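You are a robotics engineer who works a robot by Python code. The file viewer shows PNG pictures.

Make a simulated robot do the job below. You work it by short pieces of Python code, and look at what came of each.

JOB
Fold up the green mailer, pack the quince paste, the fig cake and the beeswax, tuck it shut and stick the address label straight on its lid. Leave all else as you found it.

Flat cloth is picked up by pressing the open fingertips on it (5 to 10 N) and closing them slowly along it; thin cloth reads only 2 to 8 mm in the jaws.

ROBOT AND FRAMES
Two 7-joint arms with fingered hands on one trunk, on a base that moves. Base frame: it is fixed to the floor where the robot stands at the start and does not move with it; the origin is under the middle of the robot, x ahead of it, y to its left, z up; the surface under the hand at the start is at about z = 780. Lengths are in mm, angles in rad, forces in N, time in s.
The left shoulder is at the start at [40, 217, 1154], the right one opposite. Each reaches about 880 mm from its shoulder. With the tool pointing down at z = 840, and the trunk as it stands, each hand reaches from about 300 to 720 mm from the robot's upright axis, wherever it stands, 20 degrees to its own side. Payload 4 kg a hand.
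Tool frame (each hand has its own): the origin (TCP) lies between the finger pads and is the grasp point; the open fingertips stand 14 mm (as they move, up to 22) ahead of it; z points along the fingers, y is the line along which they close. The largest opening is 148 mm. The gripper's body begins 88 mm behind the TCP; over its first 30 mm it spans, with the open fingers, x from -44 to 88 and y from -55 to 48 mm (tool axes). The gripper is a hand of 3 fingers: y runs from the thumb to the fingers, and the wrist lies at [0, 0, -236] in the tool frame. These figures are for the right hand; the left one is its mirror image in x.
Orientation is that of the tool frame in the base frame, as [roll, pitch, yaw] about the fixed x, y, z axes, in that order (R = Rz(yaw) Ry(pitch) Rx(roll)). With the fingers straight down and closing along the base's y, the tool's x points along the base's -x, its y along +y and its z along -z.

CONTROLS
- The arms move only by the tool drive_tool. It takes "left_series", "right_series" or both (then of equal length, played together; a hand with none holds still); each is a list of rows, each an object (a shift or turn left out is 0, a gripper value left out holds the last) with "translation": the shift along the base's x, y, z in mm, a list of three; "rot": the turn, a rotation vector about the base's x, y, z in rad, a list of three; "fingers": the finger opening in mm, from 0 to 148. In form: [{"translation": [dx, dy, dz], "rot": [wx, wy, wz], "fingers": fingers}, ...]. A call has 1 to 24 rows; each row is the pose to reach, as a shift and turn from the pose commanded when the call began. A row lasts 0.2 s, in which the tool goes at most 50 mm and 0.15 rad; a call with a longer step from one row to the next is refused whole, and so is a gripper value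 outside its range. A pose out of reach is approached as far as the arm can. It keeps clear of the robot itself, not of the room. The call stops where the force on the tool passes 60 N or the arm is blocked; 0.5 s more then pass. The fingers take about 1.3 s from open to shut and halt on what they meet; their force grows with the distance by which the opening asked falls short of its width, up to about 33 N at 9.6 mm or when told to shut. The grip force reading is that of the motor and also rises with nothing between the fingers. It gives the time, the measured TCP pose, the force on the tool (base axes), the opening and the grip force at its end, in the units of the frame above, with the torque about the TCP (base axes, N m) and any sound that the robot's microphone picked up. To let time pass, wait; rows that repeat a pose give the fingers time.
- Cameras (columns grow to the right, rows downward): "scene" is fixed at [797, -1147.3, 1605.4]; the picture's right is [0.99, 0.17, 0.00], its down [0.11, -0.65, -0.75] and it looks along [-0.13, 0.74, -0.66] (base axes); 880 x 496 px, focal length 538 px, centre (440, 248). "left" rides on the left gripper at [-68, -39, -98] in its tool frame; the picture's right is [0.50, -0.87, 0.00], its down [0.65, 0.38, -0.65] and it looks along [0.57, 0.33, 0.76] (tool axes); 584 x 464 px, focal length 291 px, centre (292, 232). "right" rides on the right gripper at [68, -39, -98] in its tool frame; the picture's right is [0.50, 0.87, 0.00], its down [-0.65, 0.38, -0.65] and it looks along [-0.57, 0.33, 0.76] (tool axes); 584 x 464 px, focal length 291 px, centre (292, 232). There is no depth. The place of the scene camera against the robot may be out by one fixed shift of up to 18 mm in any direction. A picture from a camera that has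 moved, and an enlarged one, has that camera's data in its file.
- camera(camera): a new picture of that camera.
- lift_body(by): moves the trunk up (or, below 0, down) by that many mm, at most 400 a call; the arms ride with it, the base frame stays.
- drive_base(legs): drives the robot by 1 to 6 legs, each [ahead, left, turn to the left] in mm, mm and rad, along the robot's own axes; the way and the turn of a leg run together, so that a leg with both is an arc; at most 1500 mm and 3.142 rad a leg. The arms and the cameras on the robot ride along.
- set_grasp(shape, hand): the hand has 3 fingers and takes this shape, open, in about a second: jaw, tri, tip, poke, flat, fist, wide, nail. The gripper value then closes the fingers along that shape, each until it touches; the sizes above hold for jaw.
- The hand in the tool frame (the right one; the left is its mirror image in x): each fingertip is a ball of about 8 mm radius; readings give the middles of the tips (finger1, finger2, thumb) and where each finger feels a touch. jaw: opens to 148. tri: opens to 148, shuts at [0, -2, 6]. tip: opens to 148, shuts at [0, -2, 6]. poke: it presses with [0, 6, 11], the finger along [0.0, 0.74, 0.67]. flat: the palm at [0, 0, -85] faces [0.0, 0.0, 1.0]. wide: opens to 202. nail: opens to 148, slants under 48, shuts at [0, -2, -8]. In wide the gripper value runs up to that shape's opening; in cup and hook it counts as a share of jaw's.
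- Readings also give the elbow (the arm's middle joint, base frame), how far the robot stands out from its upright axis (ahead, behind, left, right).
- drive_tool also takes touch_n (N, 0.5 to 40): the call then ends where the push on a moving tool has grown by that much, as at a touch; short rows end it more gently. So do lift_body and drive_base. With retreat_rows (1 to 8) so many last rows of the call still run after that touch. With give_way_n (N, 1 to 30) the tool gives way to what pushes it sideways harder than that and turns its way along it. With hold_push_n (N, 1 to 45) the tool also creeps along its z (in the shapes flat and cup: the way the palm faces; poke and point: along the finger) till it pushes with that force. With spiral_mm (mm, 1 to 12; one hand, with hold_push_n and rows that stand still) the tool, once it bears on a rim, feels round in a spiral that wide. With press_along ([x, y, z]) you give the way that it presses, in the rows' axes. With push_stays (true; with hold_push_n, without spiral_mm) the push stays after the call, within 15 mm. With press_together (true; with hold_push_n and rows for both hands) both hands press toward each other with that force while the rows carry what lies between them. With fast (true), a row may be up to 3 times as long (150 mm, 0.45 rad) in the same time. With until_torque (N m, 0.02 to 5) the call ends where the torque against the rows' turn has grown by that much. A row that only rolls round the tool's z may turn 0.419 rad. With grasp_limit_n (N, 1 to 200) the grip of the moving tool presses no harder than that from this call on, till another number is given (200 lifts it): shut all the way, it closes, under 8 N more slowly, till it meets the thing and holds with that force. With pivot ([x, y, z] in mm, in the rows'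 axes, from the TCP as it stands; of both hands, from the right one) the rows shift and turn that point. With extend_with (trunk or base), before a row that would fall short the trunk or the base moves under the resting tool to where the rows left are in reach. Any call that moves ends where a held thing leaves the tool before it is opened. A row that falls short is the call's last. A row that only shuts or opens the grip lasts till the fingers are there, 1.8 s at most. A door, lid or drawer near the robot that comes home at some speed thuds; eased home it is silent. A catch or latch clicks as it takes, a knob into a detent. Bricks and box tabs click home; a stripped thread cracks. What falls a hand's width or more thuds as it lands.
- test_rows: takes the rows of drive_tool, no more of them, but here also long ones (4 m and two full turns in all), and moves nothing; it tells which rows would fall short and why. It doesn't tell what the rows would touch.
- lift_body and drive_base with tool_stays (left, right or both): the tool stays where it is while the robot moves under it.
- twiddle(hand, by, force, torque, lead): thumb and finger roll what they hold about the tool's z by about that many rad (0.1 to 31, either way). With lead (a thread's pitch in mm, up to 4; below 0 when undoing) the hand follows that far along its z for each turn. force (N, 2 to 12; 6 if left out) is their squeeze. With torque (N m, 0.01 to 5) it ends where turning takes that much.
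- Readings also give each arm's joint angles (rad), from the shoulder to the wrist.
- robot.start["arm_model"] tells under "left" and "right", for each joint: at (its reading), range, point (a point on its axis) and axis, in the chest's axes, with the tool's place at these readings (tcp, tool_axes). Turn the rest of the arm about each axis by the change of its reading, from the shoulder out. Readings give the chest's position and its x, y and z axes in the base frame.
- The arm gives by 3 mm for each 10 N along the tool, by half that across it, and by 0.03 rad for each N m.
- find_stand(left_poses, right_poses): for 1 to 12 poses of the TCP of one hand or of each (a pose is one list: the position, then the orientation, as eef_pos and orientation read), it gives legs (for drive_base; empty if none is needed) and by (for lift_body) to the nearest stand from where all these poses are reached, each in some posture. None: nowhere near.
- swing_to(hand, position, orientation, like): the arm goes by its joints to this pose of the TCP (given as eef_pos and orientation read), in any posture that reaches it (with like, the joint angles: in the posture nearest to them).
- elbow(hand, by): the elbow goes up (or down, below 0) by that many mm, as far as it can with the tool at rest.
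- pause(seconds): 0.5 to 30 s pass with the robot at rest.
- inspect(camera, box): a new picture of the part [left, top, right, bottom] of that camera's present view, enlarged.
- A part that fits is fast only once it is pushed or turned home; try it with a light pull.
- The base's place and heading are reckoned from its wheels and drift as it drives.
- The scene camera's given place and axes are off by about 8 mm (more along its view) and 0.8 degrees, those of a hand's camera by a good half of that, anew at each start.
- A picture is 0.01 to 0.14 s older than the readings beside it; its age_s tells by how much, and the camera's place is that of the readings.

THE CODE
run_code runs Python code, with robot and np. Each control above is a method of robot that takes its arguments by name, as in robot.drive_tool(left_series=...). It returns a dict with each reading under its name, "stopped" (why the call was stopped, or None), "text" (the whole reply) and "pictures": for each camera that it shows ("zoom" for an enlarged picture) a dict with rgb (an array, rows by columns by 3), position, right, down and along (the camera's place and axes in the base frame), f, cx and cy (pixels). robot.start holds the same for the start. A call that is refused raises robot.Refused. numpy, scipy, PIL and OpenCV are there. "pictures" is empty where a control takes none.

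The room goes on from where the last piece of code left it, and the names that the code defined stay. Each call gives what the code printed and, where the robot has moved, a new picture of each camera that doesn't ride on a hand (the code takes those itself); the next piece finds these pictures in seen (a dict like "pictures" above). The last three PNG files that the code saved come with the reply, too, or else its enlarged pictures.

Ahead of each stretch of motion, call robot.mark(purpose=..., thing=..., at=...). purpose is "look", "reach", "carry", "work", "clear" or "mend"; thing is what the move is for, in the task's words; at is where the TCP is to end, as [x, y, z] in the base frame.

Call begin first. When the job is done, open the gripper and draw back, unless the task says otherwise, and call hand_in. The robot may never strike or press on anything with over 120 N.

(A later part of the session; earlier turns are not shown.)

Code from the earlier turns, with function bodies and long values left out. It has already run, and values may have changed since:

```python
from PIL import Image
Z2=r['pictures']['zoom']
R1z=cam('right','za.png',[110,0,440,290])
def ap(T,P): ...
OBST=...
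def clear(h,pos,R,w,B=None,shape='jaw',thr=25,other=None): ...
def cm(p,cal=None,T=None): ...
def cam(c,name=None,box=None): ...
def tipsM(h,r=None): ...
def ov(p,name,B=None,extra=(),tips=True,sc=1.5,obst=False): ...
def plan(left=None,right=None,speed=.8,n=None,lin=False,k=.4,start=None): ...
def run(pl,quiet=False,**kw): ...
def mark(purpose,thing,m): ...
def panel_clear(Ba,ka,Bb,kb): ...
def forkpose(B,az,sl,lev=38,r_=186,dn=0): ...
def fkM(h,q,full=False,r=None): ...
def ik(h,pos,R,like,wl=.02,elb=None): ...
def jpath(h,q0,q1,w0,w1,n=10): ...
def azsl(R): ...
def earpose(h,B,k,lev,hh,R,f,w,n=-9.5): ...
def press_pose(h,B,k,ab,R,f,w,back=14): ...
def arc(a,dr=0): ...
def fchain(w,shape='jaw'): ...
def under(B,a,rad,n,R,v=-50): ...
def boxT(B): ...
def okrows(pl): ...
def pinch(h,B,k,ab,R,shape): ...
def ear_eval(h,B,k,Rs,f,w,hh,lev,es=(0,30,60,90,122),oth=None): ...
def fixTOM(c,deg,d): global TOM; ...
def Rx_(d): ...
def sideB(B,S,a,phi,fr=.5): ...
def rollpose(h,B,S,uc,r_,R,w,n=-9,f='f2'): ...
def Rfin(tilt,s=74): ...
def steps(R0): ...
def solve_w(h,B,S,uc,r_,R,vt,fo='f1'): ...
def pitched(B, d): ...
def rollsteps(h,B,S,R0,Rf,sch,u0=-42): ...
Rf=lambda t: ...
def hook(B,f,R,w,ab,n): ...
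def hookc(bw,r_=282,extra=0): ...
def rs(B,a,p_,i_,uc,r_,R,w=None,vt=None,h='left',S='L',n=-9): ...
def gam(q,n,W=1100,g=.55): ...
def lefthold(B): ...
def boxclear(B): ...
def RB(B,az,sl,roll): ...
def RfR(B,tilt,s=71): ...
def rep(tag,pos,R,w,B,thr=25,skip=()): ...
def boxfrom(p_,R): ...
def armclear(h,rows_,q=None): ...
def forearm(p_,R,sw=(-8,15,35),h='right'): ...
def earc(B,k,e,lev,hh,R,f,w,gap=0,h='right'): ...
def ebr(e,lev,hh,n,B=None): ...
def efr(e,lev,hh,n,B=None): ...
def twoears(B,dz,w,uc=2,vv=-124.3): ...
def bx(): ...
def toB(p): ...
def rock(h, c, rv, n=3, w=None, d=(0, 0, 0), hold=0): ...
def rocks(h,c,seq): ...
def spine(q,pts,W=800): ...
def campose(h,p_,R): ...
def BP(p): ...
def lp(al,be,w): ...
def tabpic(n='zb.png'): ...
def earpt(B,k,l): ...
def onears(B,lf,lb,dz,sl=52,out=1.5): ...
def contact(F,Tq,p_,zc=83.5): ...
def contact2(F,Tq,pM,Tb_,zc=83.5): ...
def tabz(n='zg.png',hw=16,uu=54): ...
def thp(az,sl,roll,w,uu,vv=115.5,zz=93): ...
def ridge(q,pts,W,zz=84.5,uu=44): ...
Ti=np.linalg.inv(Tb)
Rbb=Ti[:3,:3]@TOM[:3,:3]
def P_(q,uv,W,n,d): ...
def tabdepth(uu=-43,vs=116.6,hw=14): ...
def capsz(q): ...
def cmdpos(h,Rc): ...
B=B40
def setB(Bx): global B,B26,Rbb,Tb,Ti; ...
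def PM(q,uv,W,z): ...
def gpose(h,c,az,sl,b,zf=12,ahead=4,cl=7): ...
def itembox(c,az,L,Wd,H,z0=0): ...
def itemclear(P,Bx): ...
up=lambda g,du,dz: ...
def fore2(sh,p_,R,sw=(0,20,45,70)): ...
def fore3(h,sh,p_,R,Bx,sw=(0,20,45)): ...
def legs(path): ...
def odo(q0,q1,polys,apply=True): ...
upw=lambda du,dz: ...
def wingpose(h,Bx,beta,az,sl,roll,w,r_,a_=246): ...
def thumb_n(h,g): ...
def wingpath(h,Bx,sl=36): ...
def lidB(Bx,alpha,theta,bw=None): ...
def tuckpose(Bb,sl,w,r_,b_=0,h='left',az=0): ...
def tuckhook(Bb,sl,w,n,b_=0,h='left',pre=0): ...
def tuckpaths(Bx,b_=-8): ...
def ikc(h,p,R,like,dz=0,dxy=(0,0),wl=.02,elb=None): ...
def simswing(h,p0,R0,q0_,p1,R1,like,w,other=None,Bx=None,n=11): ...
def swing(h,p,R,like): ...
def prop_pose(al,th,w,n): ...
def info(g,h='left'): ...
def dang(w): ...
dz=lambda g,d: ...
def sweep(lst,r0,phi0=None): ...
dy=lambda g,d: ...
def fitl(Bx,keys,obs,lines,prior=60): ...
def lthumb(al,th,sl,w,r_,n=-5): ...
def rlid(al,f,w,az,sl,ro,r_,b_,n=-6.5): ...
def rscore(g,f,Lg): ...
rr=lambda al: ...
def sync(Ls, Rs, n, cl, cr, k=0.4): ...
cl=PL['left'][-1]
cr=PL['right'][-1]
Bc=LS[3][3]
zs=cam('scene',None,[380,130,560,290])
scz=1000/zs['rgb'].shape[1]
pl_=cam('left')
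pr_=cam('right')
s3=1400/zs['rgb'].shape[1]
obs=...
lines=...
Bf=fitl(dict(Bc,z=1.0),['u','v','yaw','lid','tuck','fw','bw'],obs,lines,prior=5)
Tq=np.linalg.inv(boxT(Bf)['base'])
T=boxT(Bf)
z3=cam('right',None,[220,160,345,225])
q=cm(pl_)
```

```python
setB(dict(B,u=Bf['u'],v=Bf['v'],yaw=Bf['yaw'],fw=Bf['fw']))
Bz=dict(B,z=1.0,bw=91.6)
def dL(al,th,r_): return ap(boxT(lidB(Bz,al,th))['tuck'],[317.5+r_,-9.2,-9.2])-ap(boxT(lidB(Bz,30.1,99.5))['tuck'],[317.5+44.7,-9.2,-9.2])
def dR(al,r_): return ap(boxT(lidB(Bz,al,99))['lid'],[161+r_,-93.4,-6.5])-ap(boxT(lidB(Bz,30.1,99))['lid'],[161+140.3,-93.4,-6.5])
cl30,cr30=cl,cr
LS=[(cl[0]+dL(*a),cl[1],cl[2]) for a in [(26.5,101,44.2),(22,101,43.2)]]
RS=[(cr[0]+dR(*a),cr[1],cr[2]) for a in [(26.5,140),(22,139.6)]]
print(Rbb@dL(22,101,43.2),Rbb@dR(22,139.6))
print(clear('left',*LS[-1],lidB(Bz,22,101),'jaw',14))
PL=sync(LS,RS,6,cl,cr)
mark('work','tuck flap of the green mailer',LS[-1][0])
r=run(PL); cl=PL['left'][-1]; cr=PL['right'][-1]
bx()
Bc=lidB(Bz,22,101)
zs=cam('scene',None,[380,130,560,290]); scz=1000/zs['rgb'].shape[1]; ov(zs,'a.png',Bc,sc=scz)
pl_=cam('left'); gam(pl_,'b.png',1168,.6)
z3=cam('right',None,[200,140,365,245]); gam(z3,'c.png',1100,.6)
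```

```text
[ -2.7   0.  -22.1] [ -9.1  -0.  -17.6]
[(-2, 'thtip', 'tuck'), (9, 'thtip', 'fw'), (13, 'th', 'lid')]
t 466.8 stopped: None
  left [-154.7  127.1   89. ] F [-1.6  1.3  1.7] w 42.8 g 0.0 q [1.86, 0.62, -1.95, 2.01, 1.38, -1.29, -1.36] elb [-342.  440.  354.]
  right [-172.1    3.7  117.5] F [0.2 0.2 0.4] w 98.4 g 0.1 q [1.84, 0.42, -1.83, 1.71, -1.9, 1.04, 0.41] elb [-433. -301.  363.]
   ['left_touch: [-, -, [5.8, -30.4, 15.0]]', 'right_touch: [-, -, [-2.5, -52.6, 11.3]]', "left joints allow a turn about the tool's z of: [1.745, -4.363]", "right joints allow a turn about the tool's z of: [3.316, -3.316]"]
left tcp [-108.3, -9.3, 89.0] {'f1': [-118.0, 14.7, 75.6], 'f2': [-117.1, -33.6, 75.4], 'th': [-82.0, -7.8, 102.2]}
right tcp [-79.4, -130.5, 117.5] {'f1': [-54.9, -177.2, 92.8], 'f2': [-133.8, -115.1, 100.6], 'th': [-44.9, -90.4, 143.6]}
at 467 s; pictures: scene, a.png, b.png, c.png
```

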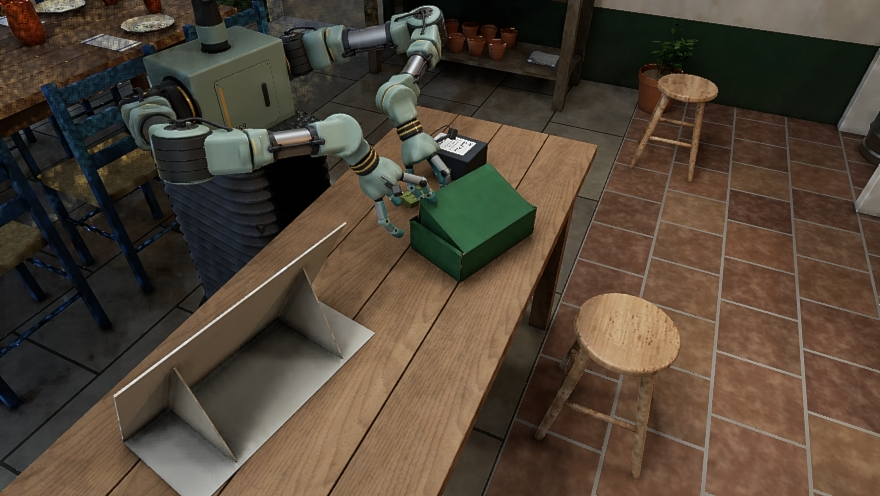

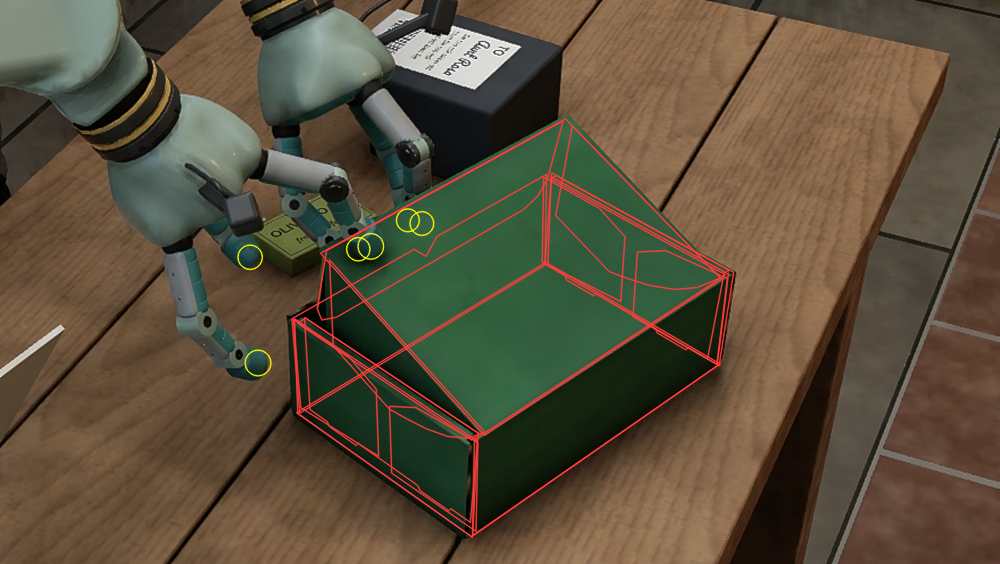

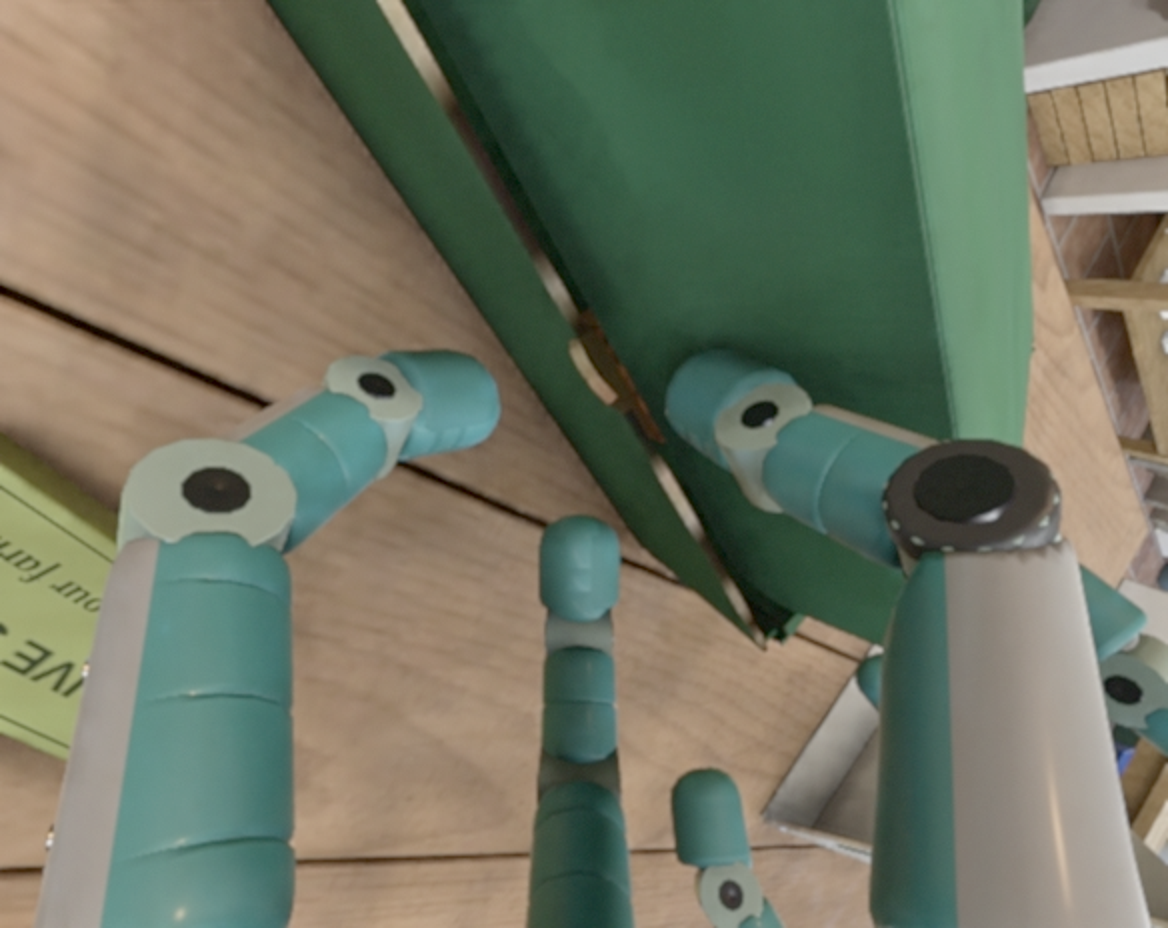

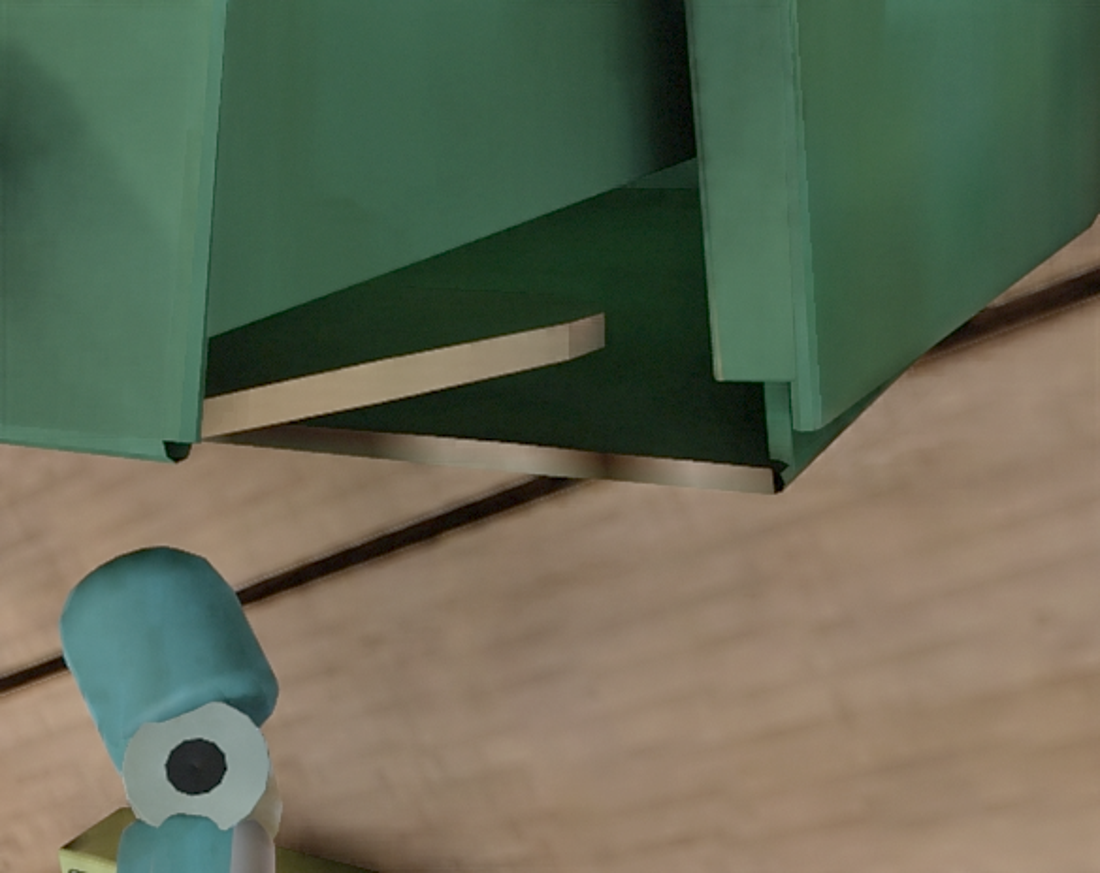

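```python
LS=[(cl30[0]+dL(20,100,43),cl[1],cl[2]),(cl30[0]+dL(20,100,43)+Rbb.T@np.array([-14,2,4]),cl[1],cl[2]),(cl30[0]+dL(20,100,43)+Rbb.T@np.array([-28,10,20]),cl[1],cl[2]),(cl30[0]+dL(20,100,43)+Rbb.T@np.array([-40,24,40]),cl[1],cl[2])]
RS=[(cr30[0]+dR(*a),cr[1],cr[2]) for a in [(19.5,139.3),(15,139),(9,138.4),(3,137.8)]]
PL=sync(LS,RS,10,cl,cr)
print(okrows(PL), clear('right',*RS[-1],lidB(Bz,3,92),'jaw',20), clear('left',*LS[-1],lidB(Bz,3,92),'jaw',30))
mark('work','lid of the green mailer',RS[-1][0])
r=run(PL); cl=PL['left'][-1]; cr=PL['right'][-1]
bx()
Bc=lidB(Bz,3,90)
zs=cam('scene',None,[380,130,560,290]); scz=1000/zs['rgb'].shape[1]; gam(zs,'a.png',1200,.7)
pl_=cam('left'); gam(pl_,'b.png',1168,.6)
pr_=cam('right'); gam(pr_,'c.png',1168,.6)
```

```text
(True, 'every row is in reach') [(-2, 'thtip', 'lid'), (11, 'thtip', 'tuck'), (14, 'thtip', 'wR'), (19, 'thtip', 'iR'), (19, 'thtip', 'pR')] []
t 469.4 stopped: None
  left [-184.2  163.1  121.4] F [-1.2 -0.2 -0.7] w 41.9 g 0.0 q [1.96, 0.74, -1.96, 2.16, 1.46, -1.33, -1.36] elb [-370.  477.  376.]
  right [-182.4    7.3   71.3] F [0.8 0.4 1.3] w 98.5 g 0.0 q [1.76, 0.43, -1.86, 1.76, -2.03, 0.99, 0.52] elb [-427. -303.  334.]
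   ['right_touch: [-, -, [0.5, -54.2, 10.8]]', "left joints allow a turn about the tool's z of: [1.571, -4.363]", "right joints allow a turn about the tool's z of: [3.142, -3.665]"]
left tcp [-149.0, 13.4, 121.4] {'f1': [-158.7, 37.4, 108.1], 'f2': [-157.7, -10.9, 107.8], 'th': [-122.6, 15.0, 134.5]}
right tcp [-90.3, -131.0, 71.3] {'f1': [-65.8, -177.7, 46.5], 'f2': [-144.7, -115.6, 54.4], 'th': [-56.0, -91.0, 96.1]}
at 469 s; pictures: scene, a.png, b.png, c.png
```

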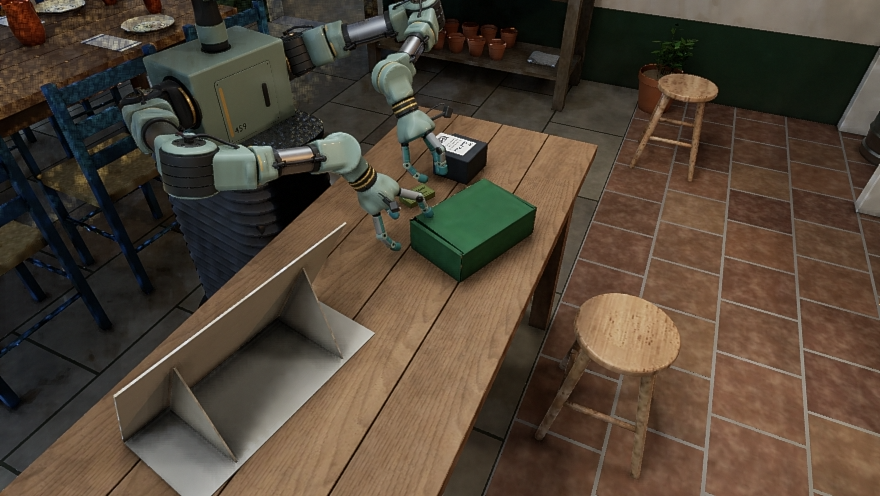

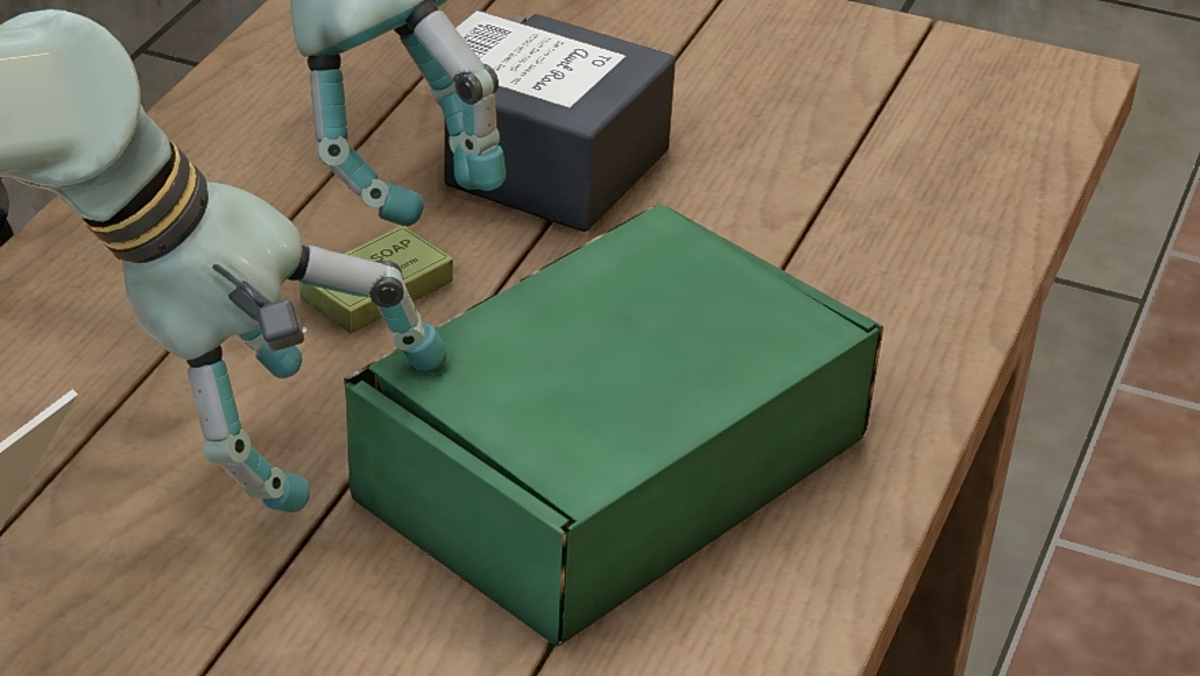

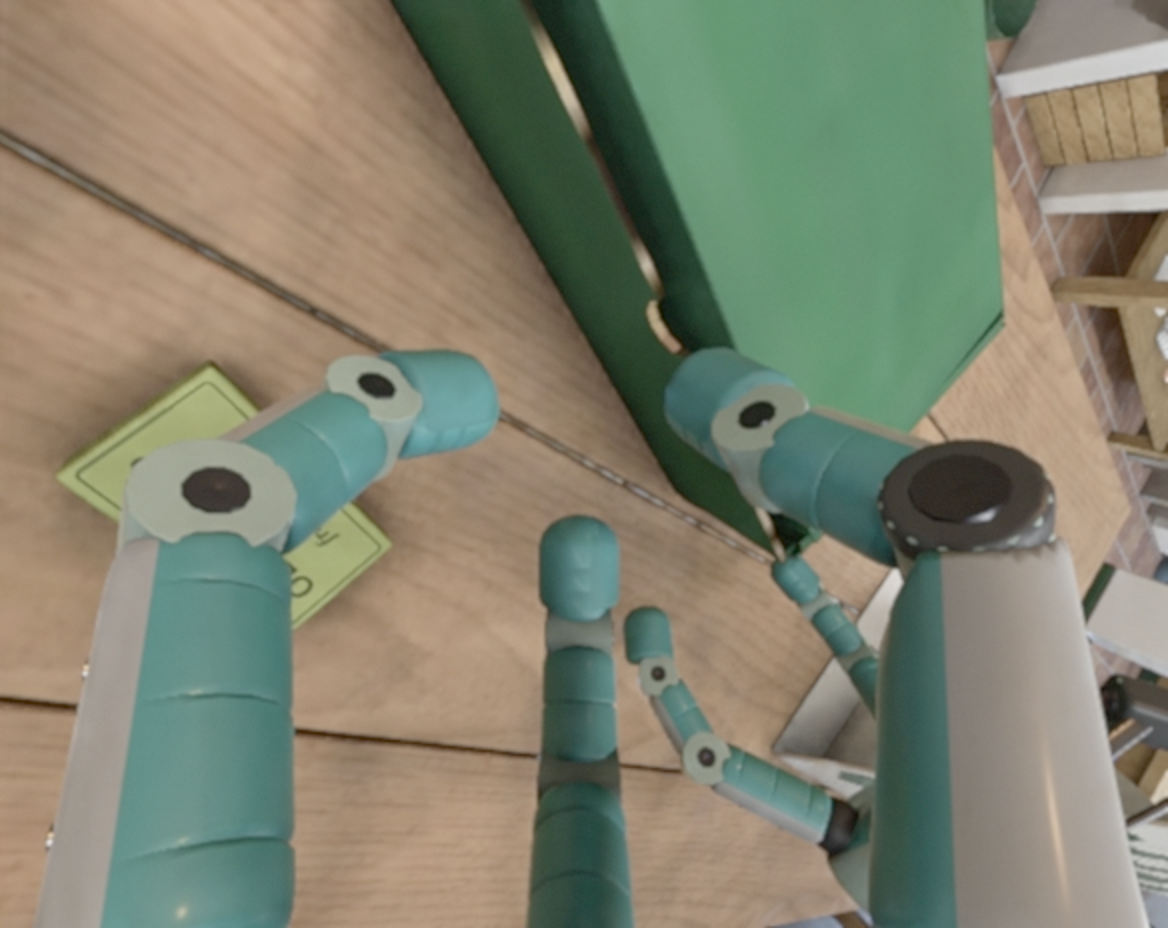

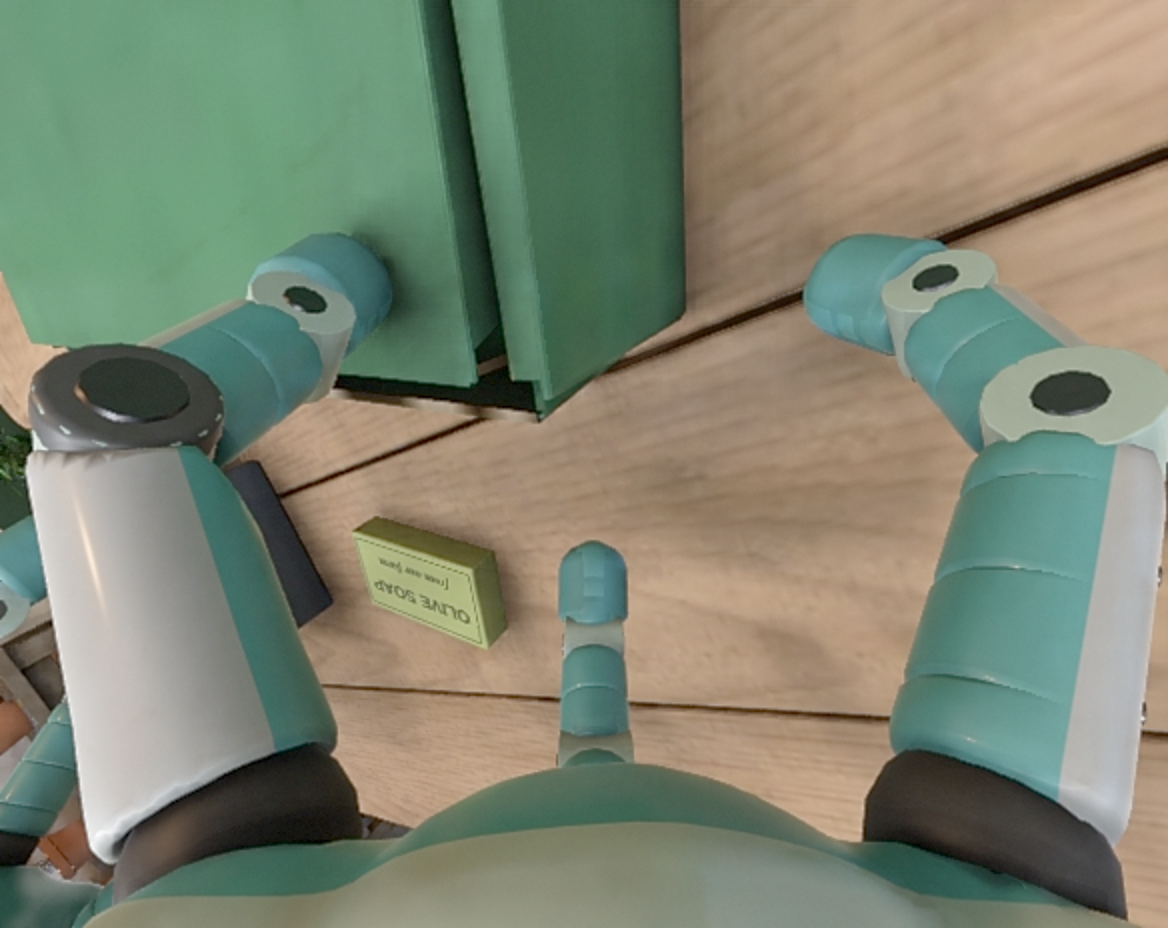

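```python
tgt=(cr[0]+np.array([0,0,-19.]),cr[1],cr[2])
PL=plan(right=[tgt],n=5,start={'right':cr},k=0)
mark('work','lid of the green mailer',tgt[0])
r=run(PL,touch_n=5)
bx()
pc=cmdpos('right',cr[1]); cr=(pc,cr[1],cr[2]); print(ap(Ti,pc))
zs=cam('scene',None,[380,130,560,290]); scz=1000/zs['rgb'].shape[1]; gam(zs,'a.png',1200,.7)
pl_=cam('left'); gam(pl_,'b.png',1168,.6)
pr_=cam('right'); gam(pr_,'c.png',1168,.6)
```

```text
t 471.2 stopped: stopped in row 5 (right hand): the force on the tool changed by as much as was asked; the commanded pose now lies on the row's line, as far along as the tool got
  left [-184.   163.2  121.1] F [-0.6 -0.5 -0.1] w 41.9 g 0.0 q [1.96, 0.74, -1.96, 2.16, 1.46, -1.33, -1.36] elb [-370.  477.  376.]
  right [-183.     7.7   60. ] F [-0.5 -1.1  2. ] w 98.3 g 0.0 q [1.74, 0.43, -1.86, 1.76, -2.06, 0.98, 0.54] elb [-428. -304.  327.]
   ['right_touch: [-, -, [0.9, -54.6, 10.9]]', "right joints allow a turn about the tool's z of: [3.142, -3.665]", "stopped in row 5 (right hand): the force on the tool changed by as much as was asked; the commanded pose now lies on the row's line, as far along as the tool got"]
left tcp [-148.8, 13.5, 121.1] {'f1': [-158.6, 37.6, 107.8], 'f2': [-157.5, -10.7, 107.5], 'th': [-122.5, 15.1, 134.2]}
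right tcp [-91.0, -130.8, 60.0] {'f1': [-66.3, -177.3, 35.2], 'f2': [-145.4, -115.5, 42.9], 'th': [-56.9, -90.7, 85.0]}
[ -91.  -132.1   58. ]
at 471 s; pictures: scene, a.png, b.png, c.png
```

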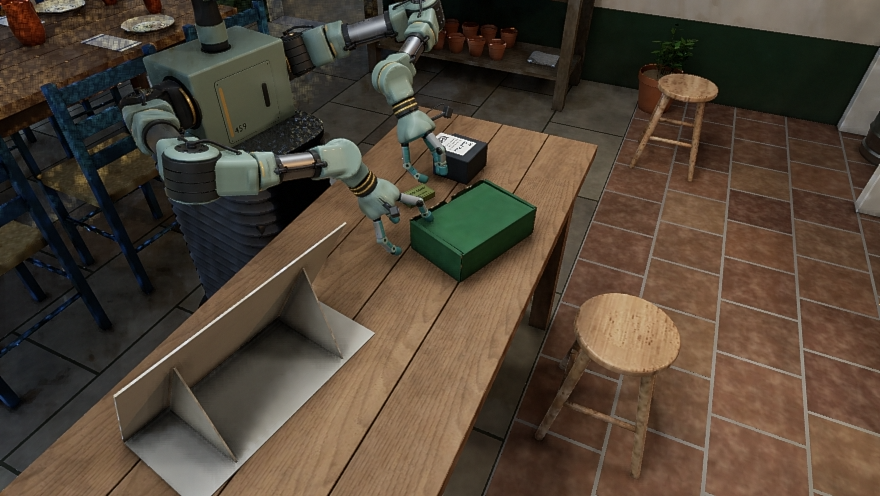

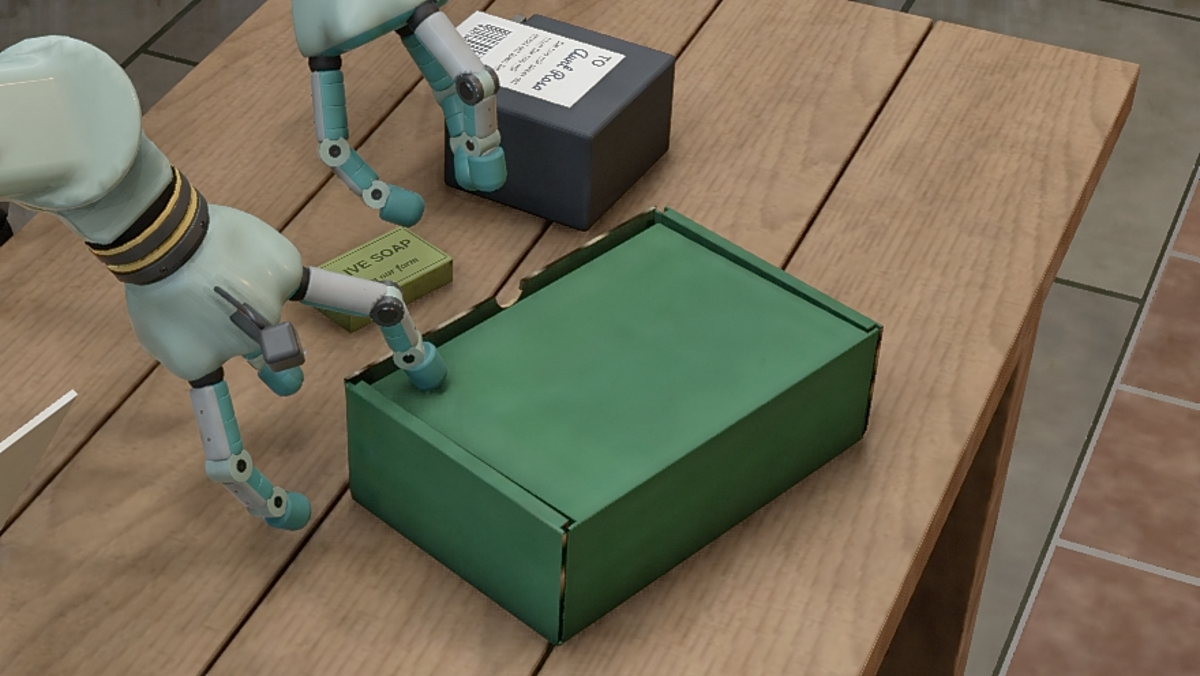

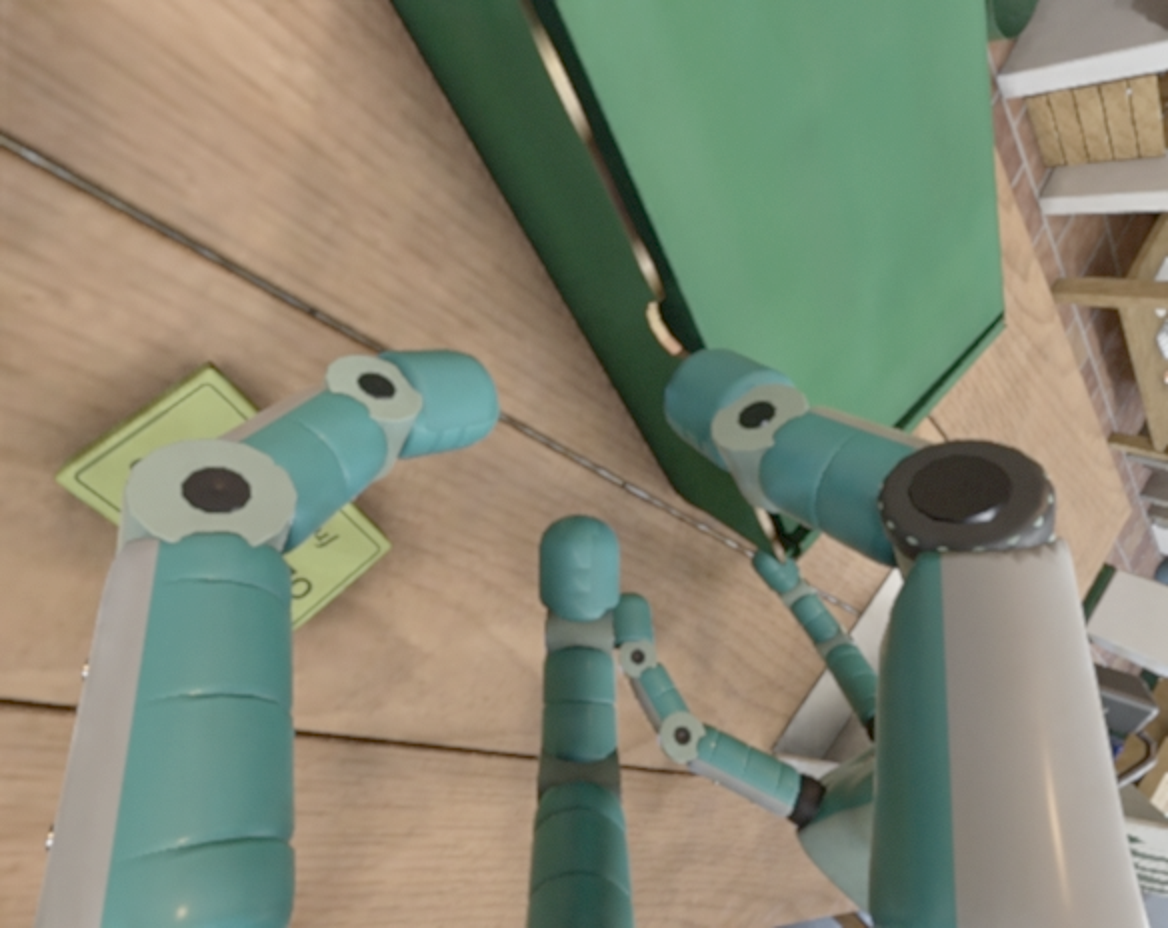

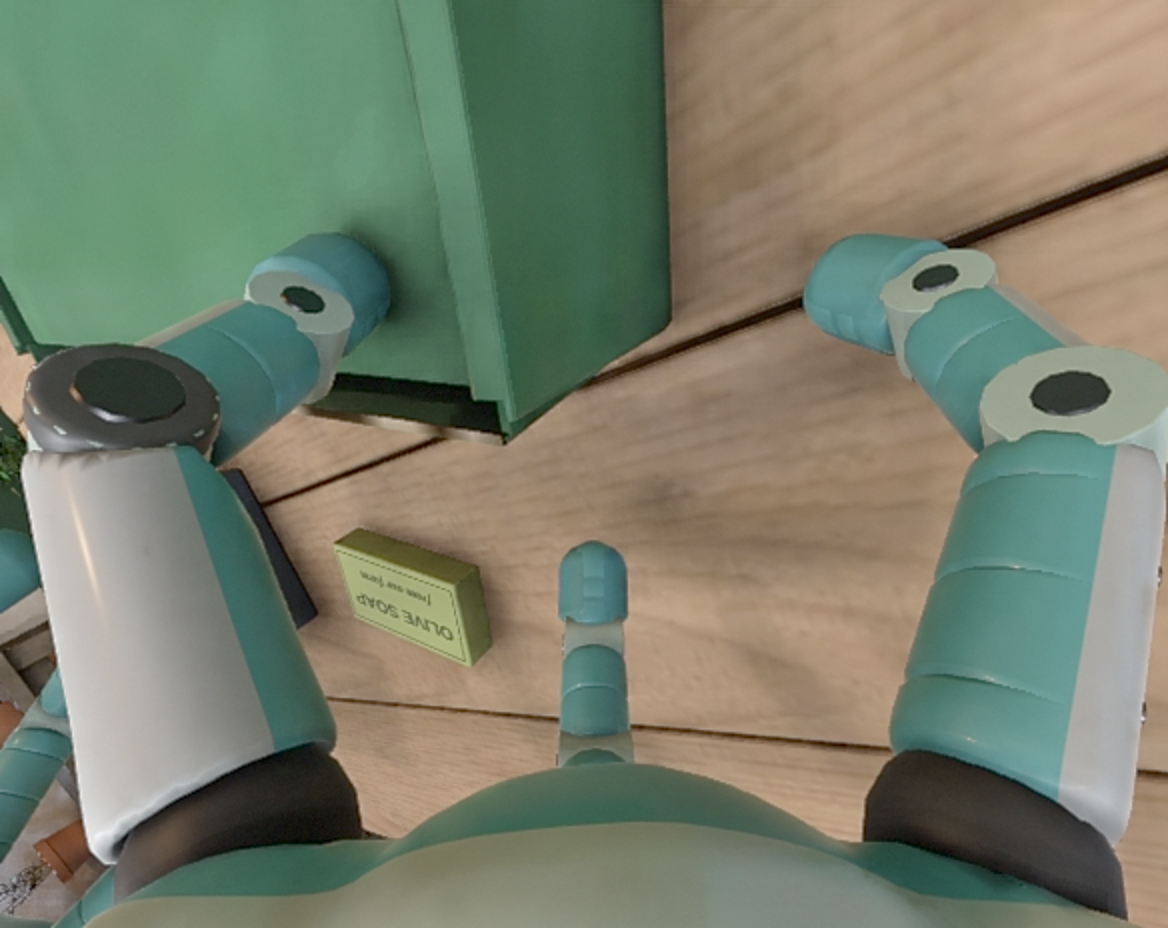

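```python
zd=cam('scene',None,[430,122,500,190]); gam(zd,'a.png',1100,.6)
names=[k for k,v in globals().items() if isinstance(v,dict) and 'rgb' in v and 'cam' in v]
print([(k,globals()[k]['cam'],globals()[k]['rgb'].shape[:2],round(globals()[k]['f'])) for k in names])
import os; print(sorted(os.listdir('.'))[:80])
print(OBST)
```

```text
[('z', 'scene', (496, 880), 1907), ('L0', 'left', (464, 584), 291), ('S0', 'scene', (496, 880), 538), ('Z1', 'scene', (496, 880), 1068), ('Z2', 'scene', (496, 880), 2631), ('Za', 'scene', (496, 880), 2225), ('Zb', 'scene', (496, 880), 2631), ('Zc', 'scene', (496, 880), 1780), ('Zd', 'scene', (496, 880), 1907), ('Ze', 'scene', (496, 880), 954), ('Zf', 'scene', (496, 880), 902), ('Rc', 'right', (464, 584), 404), ('za', 'right', (464, 584), 1768), ('zb', 'scene', (496, 880), 1161), ('zc', 'scene', (496, 880), 785), ('s0', 'scene', (496, 880), 538), ('ze', 'right', (464, 584), 2075), ('pr', 'right', (464, 584), 291), ('R1z', 'right', (464, 584), 465), ('z2', 'scene', (496, 880), 4450), ('Zq', 'scene', (496, 880), 4450), ('Zw', 'scene', (496, 880), 4450), ('Zs', 'scene', (496, 880), 921), ('zs', 'scene', (496, 880), 1669), ('La', 'left', (464, 584), 674), ('zq', 'scene', (496, 880), 4450), ('zw', 'scene', (496, 880), 3814), ('l0', 'left', (464, 584), 291), ('q', 'left', (464, 584), 291), ('q4', 'left', (464, 584), 1212), ('Zh', 'scene', (496, 880), 1780), ('Zw2', 'scene', (496, 880), 3814), ('Lp', 'left', (464, 584), 291), ('Lz', 'left', (464, 584), 364), ('Sz', 'scene', (496, 880), 921), ('Sy', 'scene', (496, 880), 2427), ('pl2', 'left', (464, 584), 772), ('pr_', 'right', (464, 584), 291), ('pl_', 'left', (464, 584), 291), ('Sz2', 'scene', (496, 880), 3337), ('Lw', 'left', (464, 584), 485), ('q1', 'right', (464, 584), 4651), ('Sz3', 'scene',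 (496, 880), 2543), ('Sa', 'scene', (496, 880), 1112), ('p2', 'left', (464, 584), 291), ('p3', 'right', (464, 584), 291), ('pz', 'scene', (496, 880), 3337), ('pl', 'left', (464, 584), 291), ('p3a', 'right', (464, 584), 291), ('ps', 'scene', (496, 880), 1570), ('qb', 'left', (464, 584), 2075), ('q2', 'left', (464, 584), 291), ('q3', 'right', (464, 584), 291), ('z3', 'right', (464, 584), 1029), ('zb_', 'right', (464, 584), 2075), ('zd', 'scene', (496, 880), 3926), ('zg', 'right', (464, 584), 3536), ('zh', 'right', (464, 584), 4651), ('zr', 'right', (464, 584), 1349), ('ql', 'left', (464, 584), 291), ('qb2', 'right', (464, 584), 1686), ('qa', 'left', (464, 584), 710), ('qb_', 'right', (464, 584), 1686), ('qc', 'left', (464, 584), 2408), ('sc', 'scene', (496, 880), 538), ('ql2', 'left', (464, 584), 899), ('qr', 'right', (464, 584), 291), ('qlz', 'left', (464, 584), 3372), ('qM', 'left', (464, 584), 291), ('qref', 'left', (464, 584), 291), ('tabs0', 'left', (464, 584), 930), ('tabs1', 'left', (464, 584), 930)]
['.link', '.mark', '.new', '.shown', 'a.png', 'b.png', 'c.png', 'l.png', 'l2.png', 'lg.png', 'lo.png', 'now.json', 'o0.png', 'o1.png', 'pics', 'printed.txt', 'q.png', 'r.png', 'r0.png', 'rg.png', 'ro.png', 's.png', 'sg.png', 'so.png', 'w.png', 'z.png', 'z1.png', 'z2.png', 'z3.png', 'za.png', 'zb.png', 'zc.png', 'zd.png', 'ze.png', 'zf.png', 'zg.png', 'zo.png', 'zq.png', 'zr.png', 'zw.png']
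{'soap': (array([[-255.,  244.],
       [-211.,  225.],
       [-244.,  147.],
       [-288.,  166.]]), 0, 20), 'disp': (array([[-292.,  322.],
       [-155.,  307.],
       [-141.,  428.],
       [-280.,  443.]]), 0, 79), 'bbase': (array([[-120., -257.],
       [-307., -226.],
       [-384., -632.],
       [-197., -665.]]), 0, 4), 'table': (array([[-490.,  690.],
       [ 129.,  672.],
       [ 131., -900.],
       [-492., -900.]]), -60, 0), 'quince': (array([[-146.1,   41.9],
       [ -31.1,   11.4],
       [ -17. ,   64.5],
       [-132. ,   95. ]]), 0, 20.5), 'fig': (array([[-110.7,  118.9],
       [ -15.9,   93.7],
       [  -2.4,  145. ],
       [ -97.1,  170.1]]), 0, 23)}
at 471 s; pictures: a.png
```

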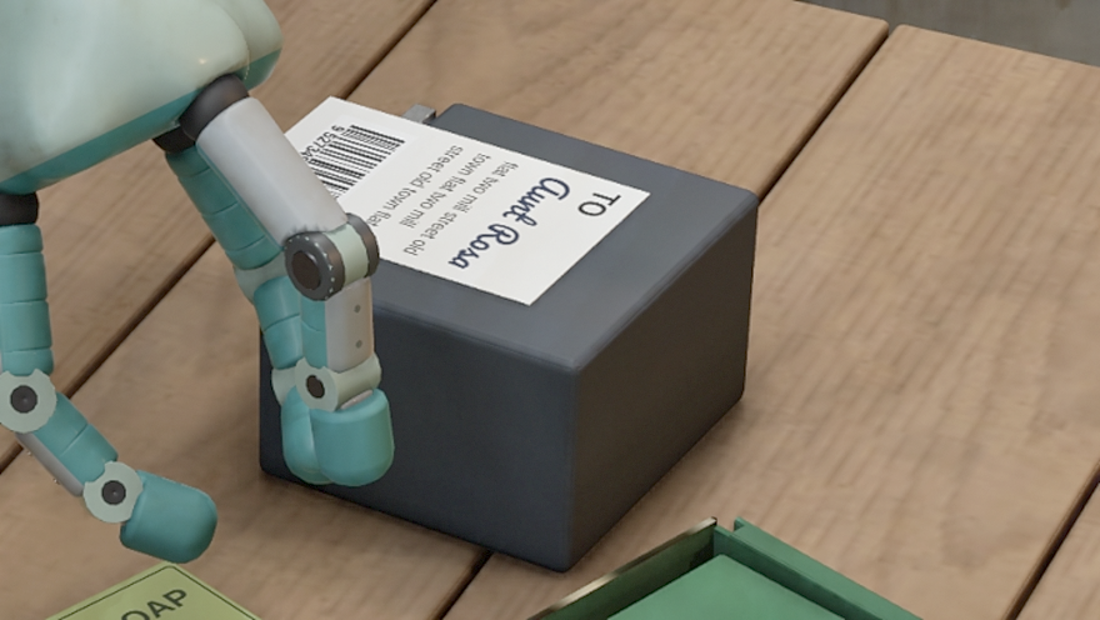

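```python
from PIL import ImageDraw
sel=['z','Z1','Z2','Za','Zb','Zc','Zd','Ze','Zf','Rc','za','zb','zc','ze','R1z','Zq','Zw','La','L0','l0','Zh','Lp','qM','qref']
W_,H_=330,220; sheet=Image.new('RGB',(W_*5,H_*5))
for i,k in enumerate(sel):
    im=Image.fromarray(globals()[k]['rgb']).resize((W_,H_)); ImageDraw.Draw(im).text((4,4),k,fill=(255,255,0)); sheet.paste(im,((i%5)*W_,(i//5)*H_))
sheet.save('a.png')
print(len(os.listdir('pics')), sorted(os.listdir('pics'))[:5])
```

```text
1334 ['000_left.json', '000_left.png', '000_right.json', '000_right.png', '000_scene.json']
at 471 s; pictures: a.png
```

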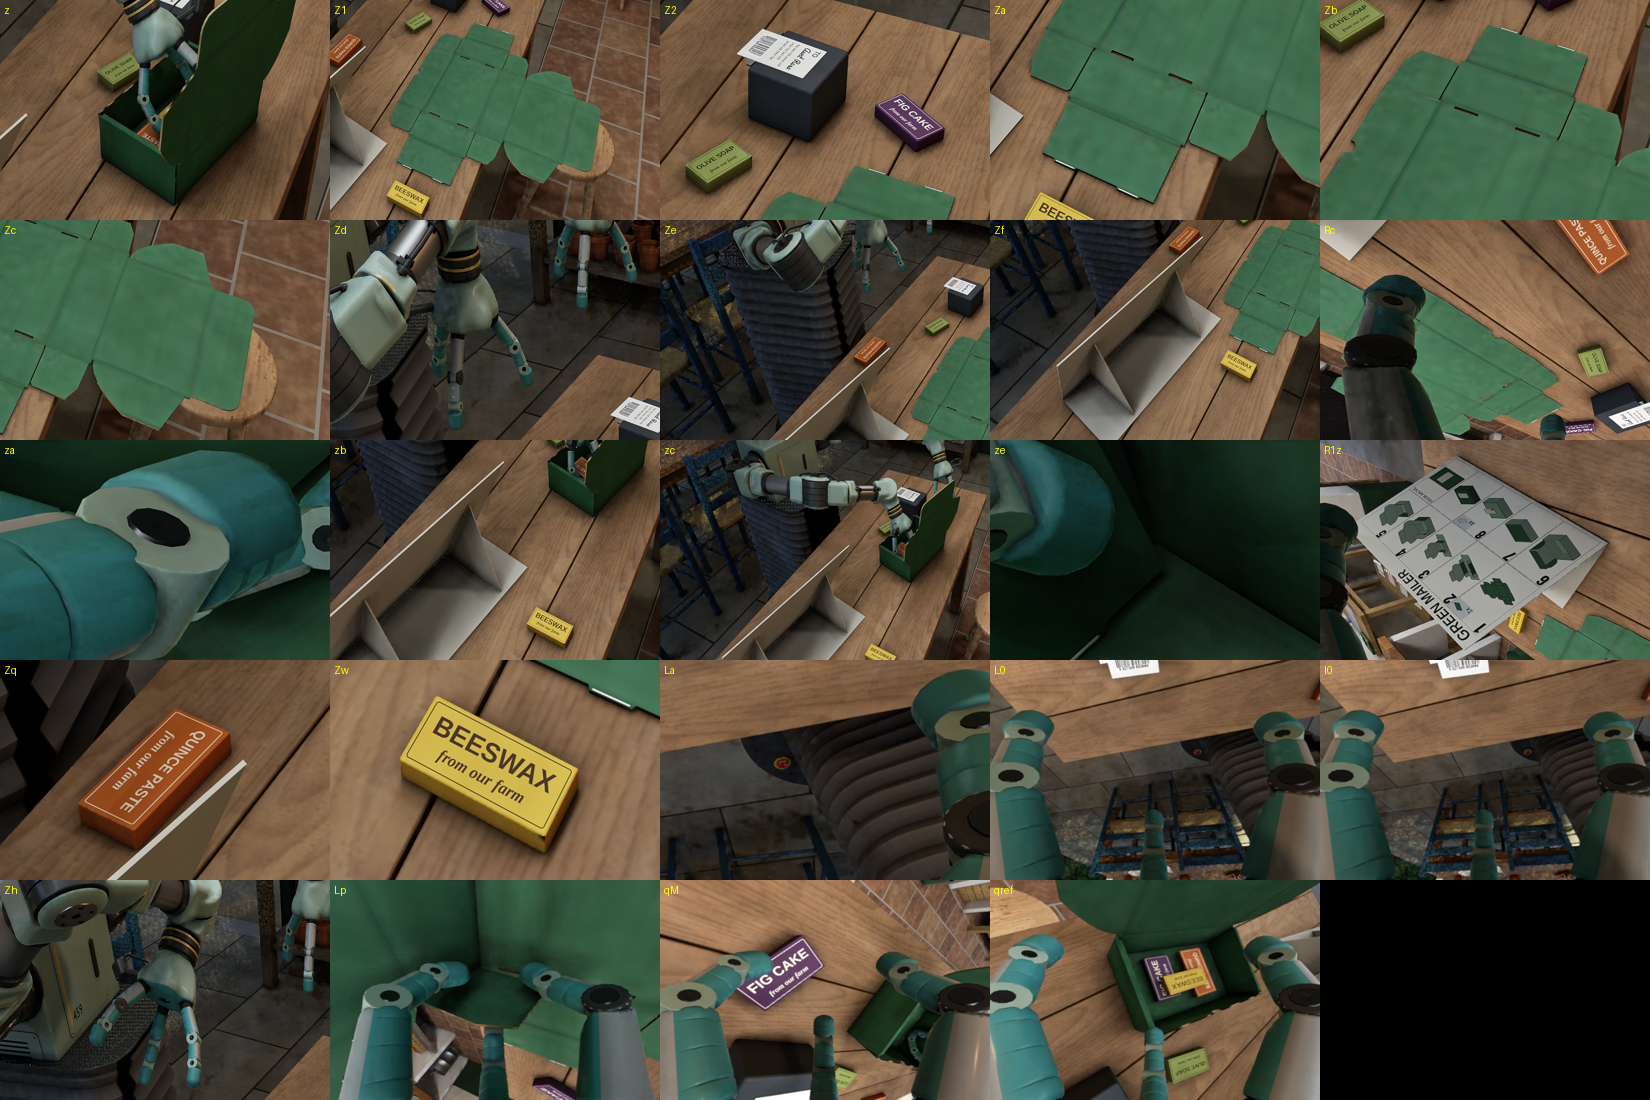

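```python
gam(Z2,'a.png',1400,.6)
im=Image.fromarray(R1z['rgb']).resize((1168,928),Image.BICUBIC).rotate(150,Image.BICUBIC,expand=True); im.save('b.png')
```

```text
at 471 s; pictures: a.png, b.png
```

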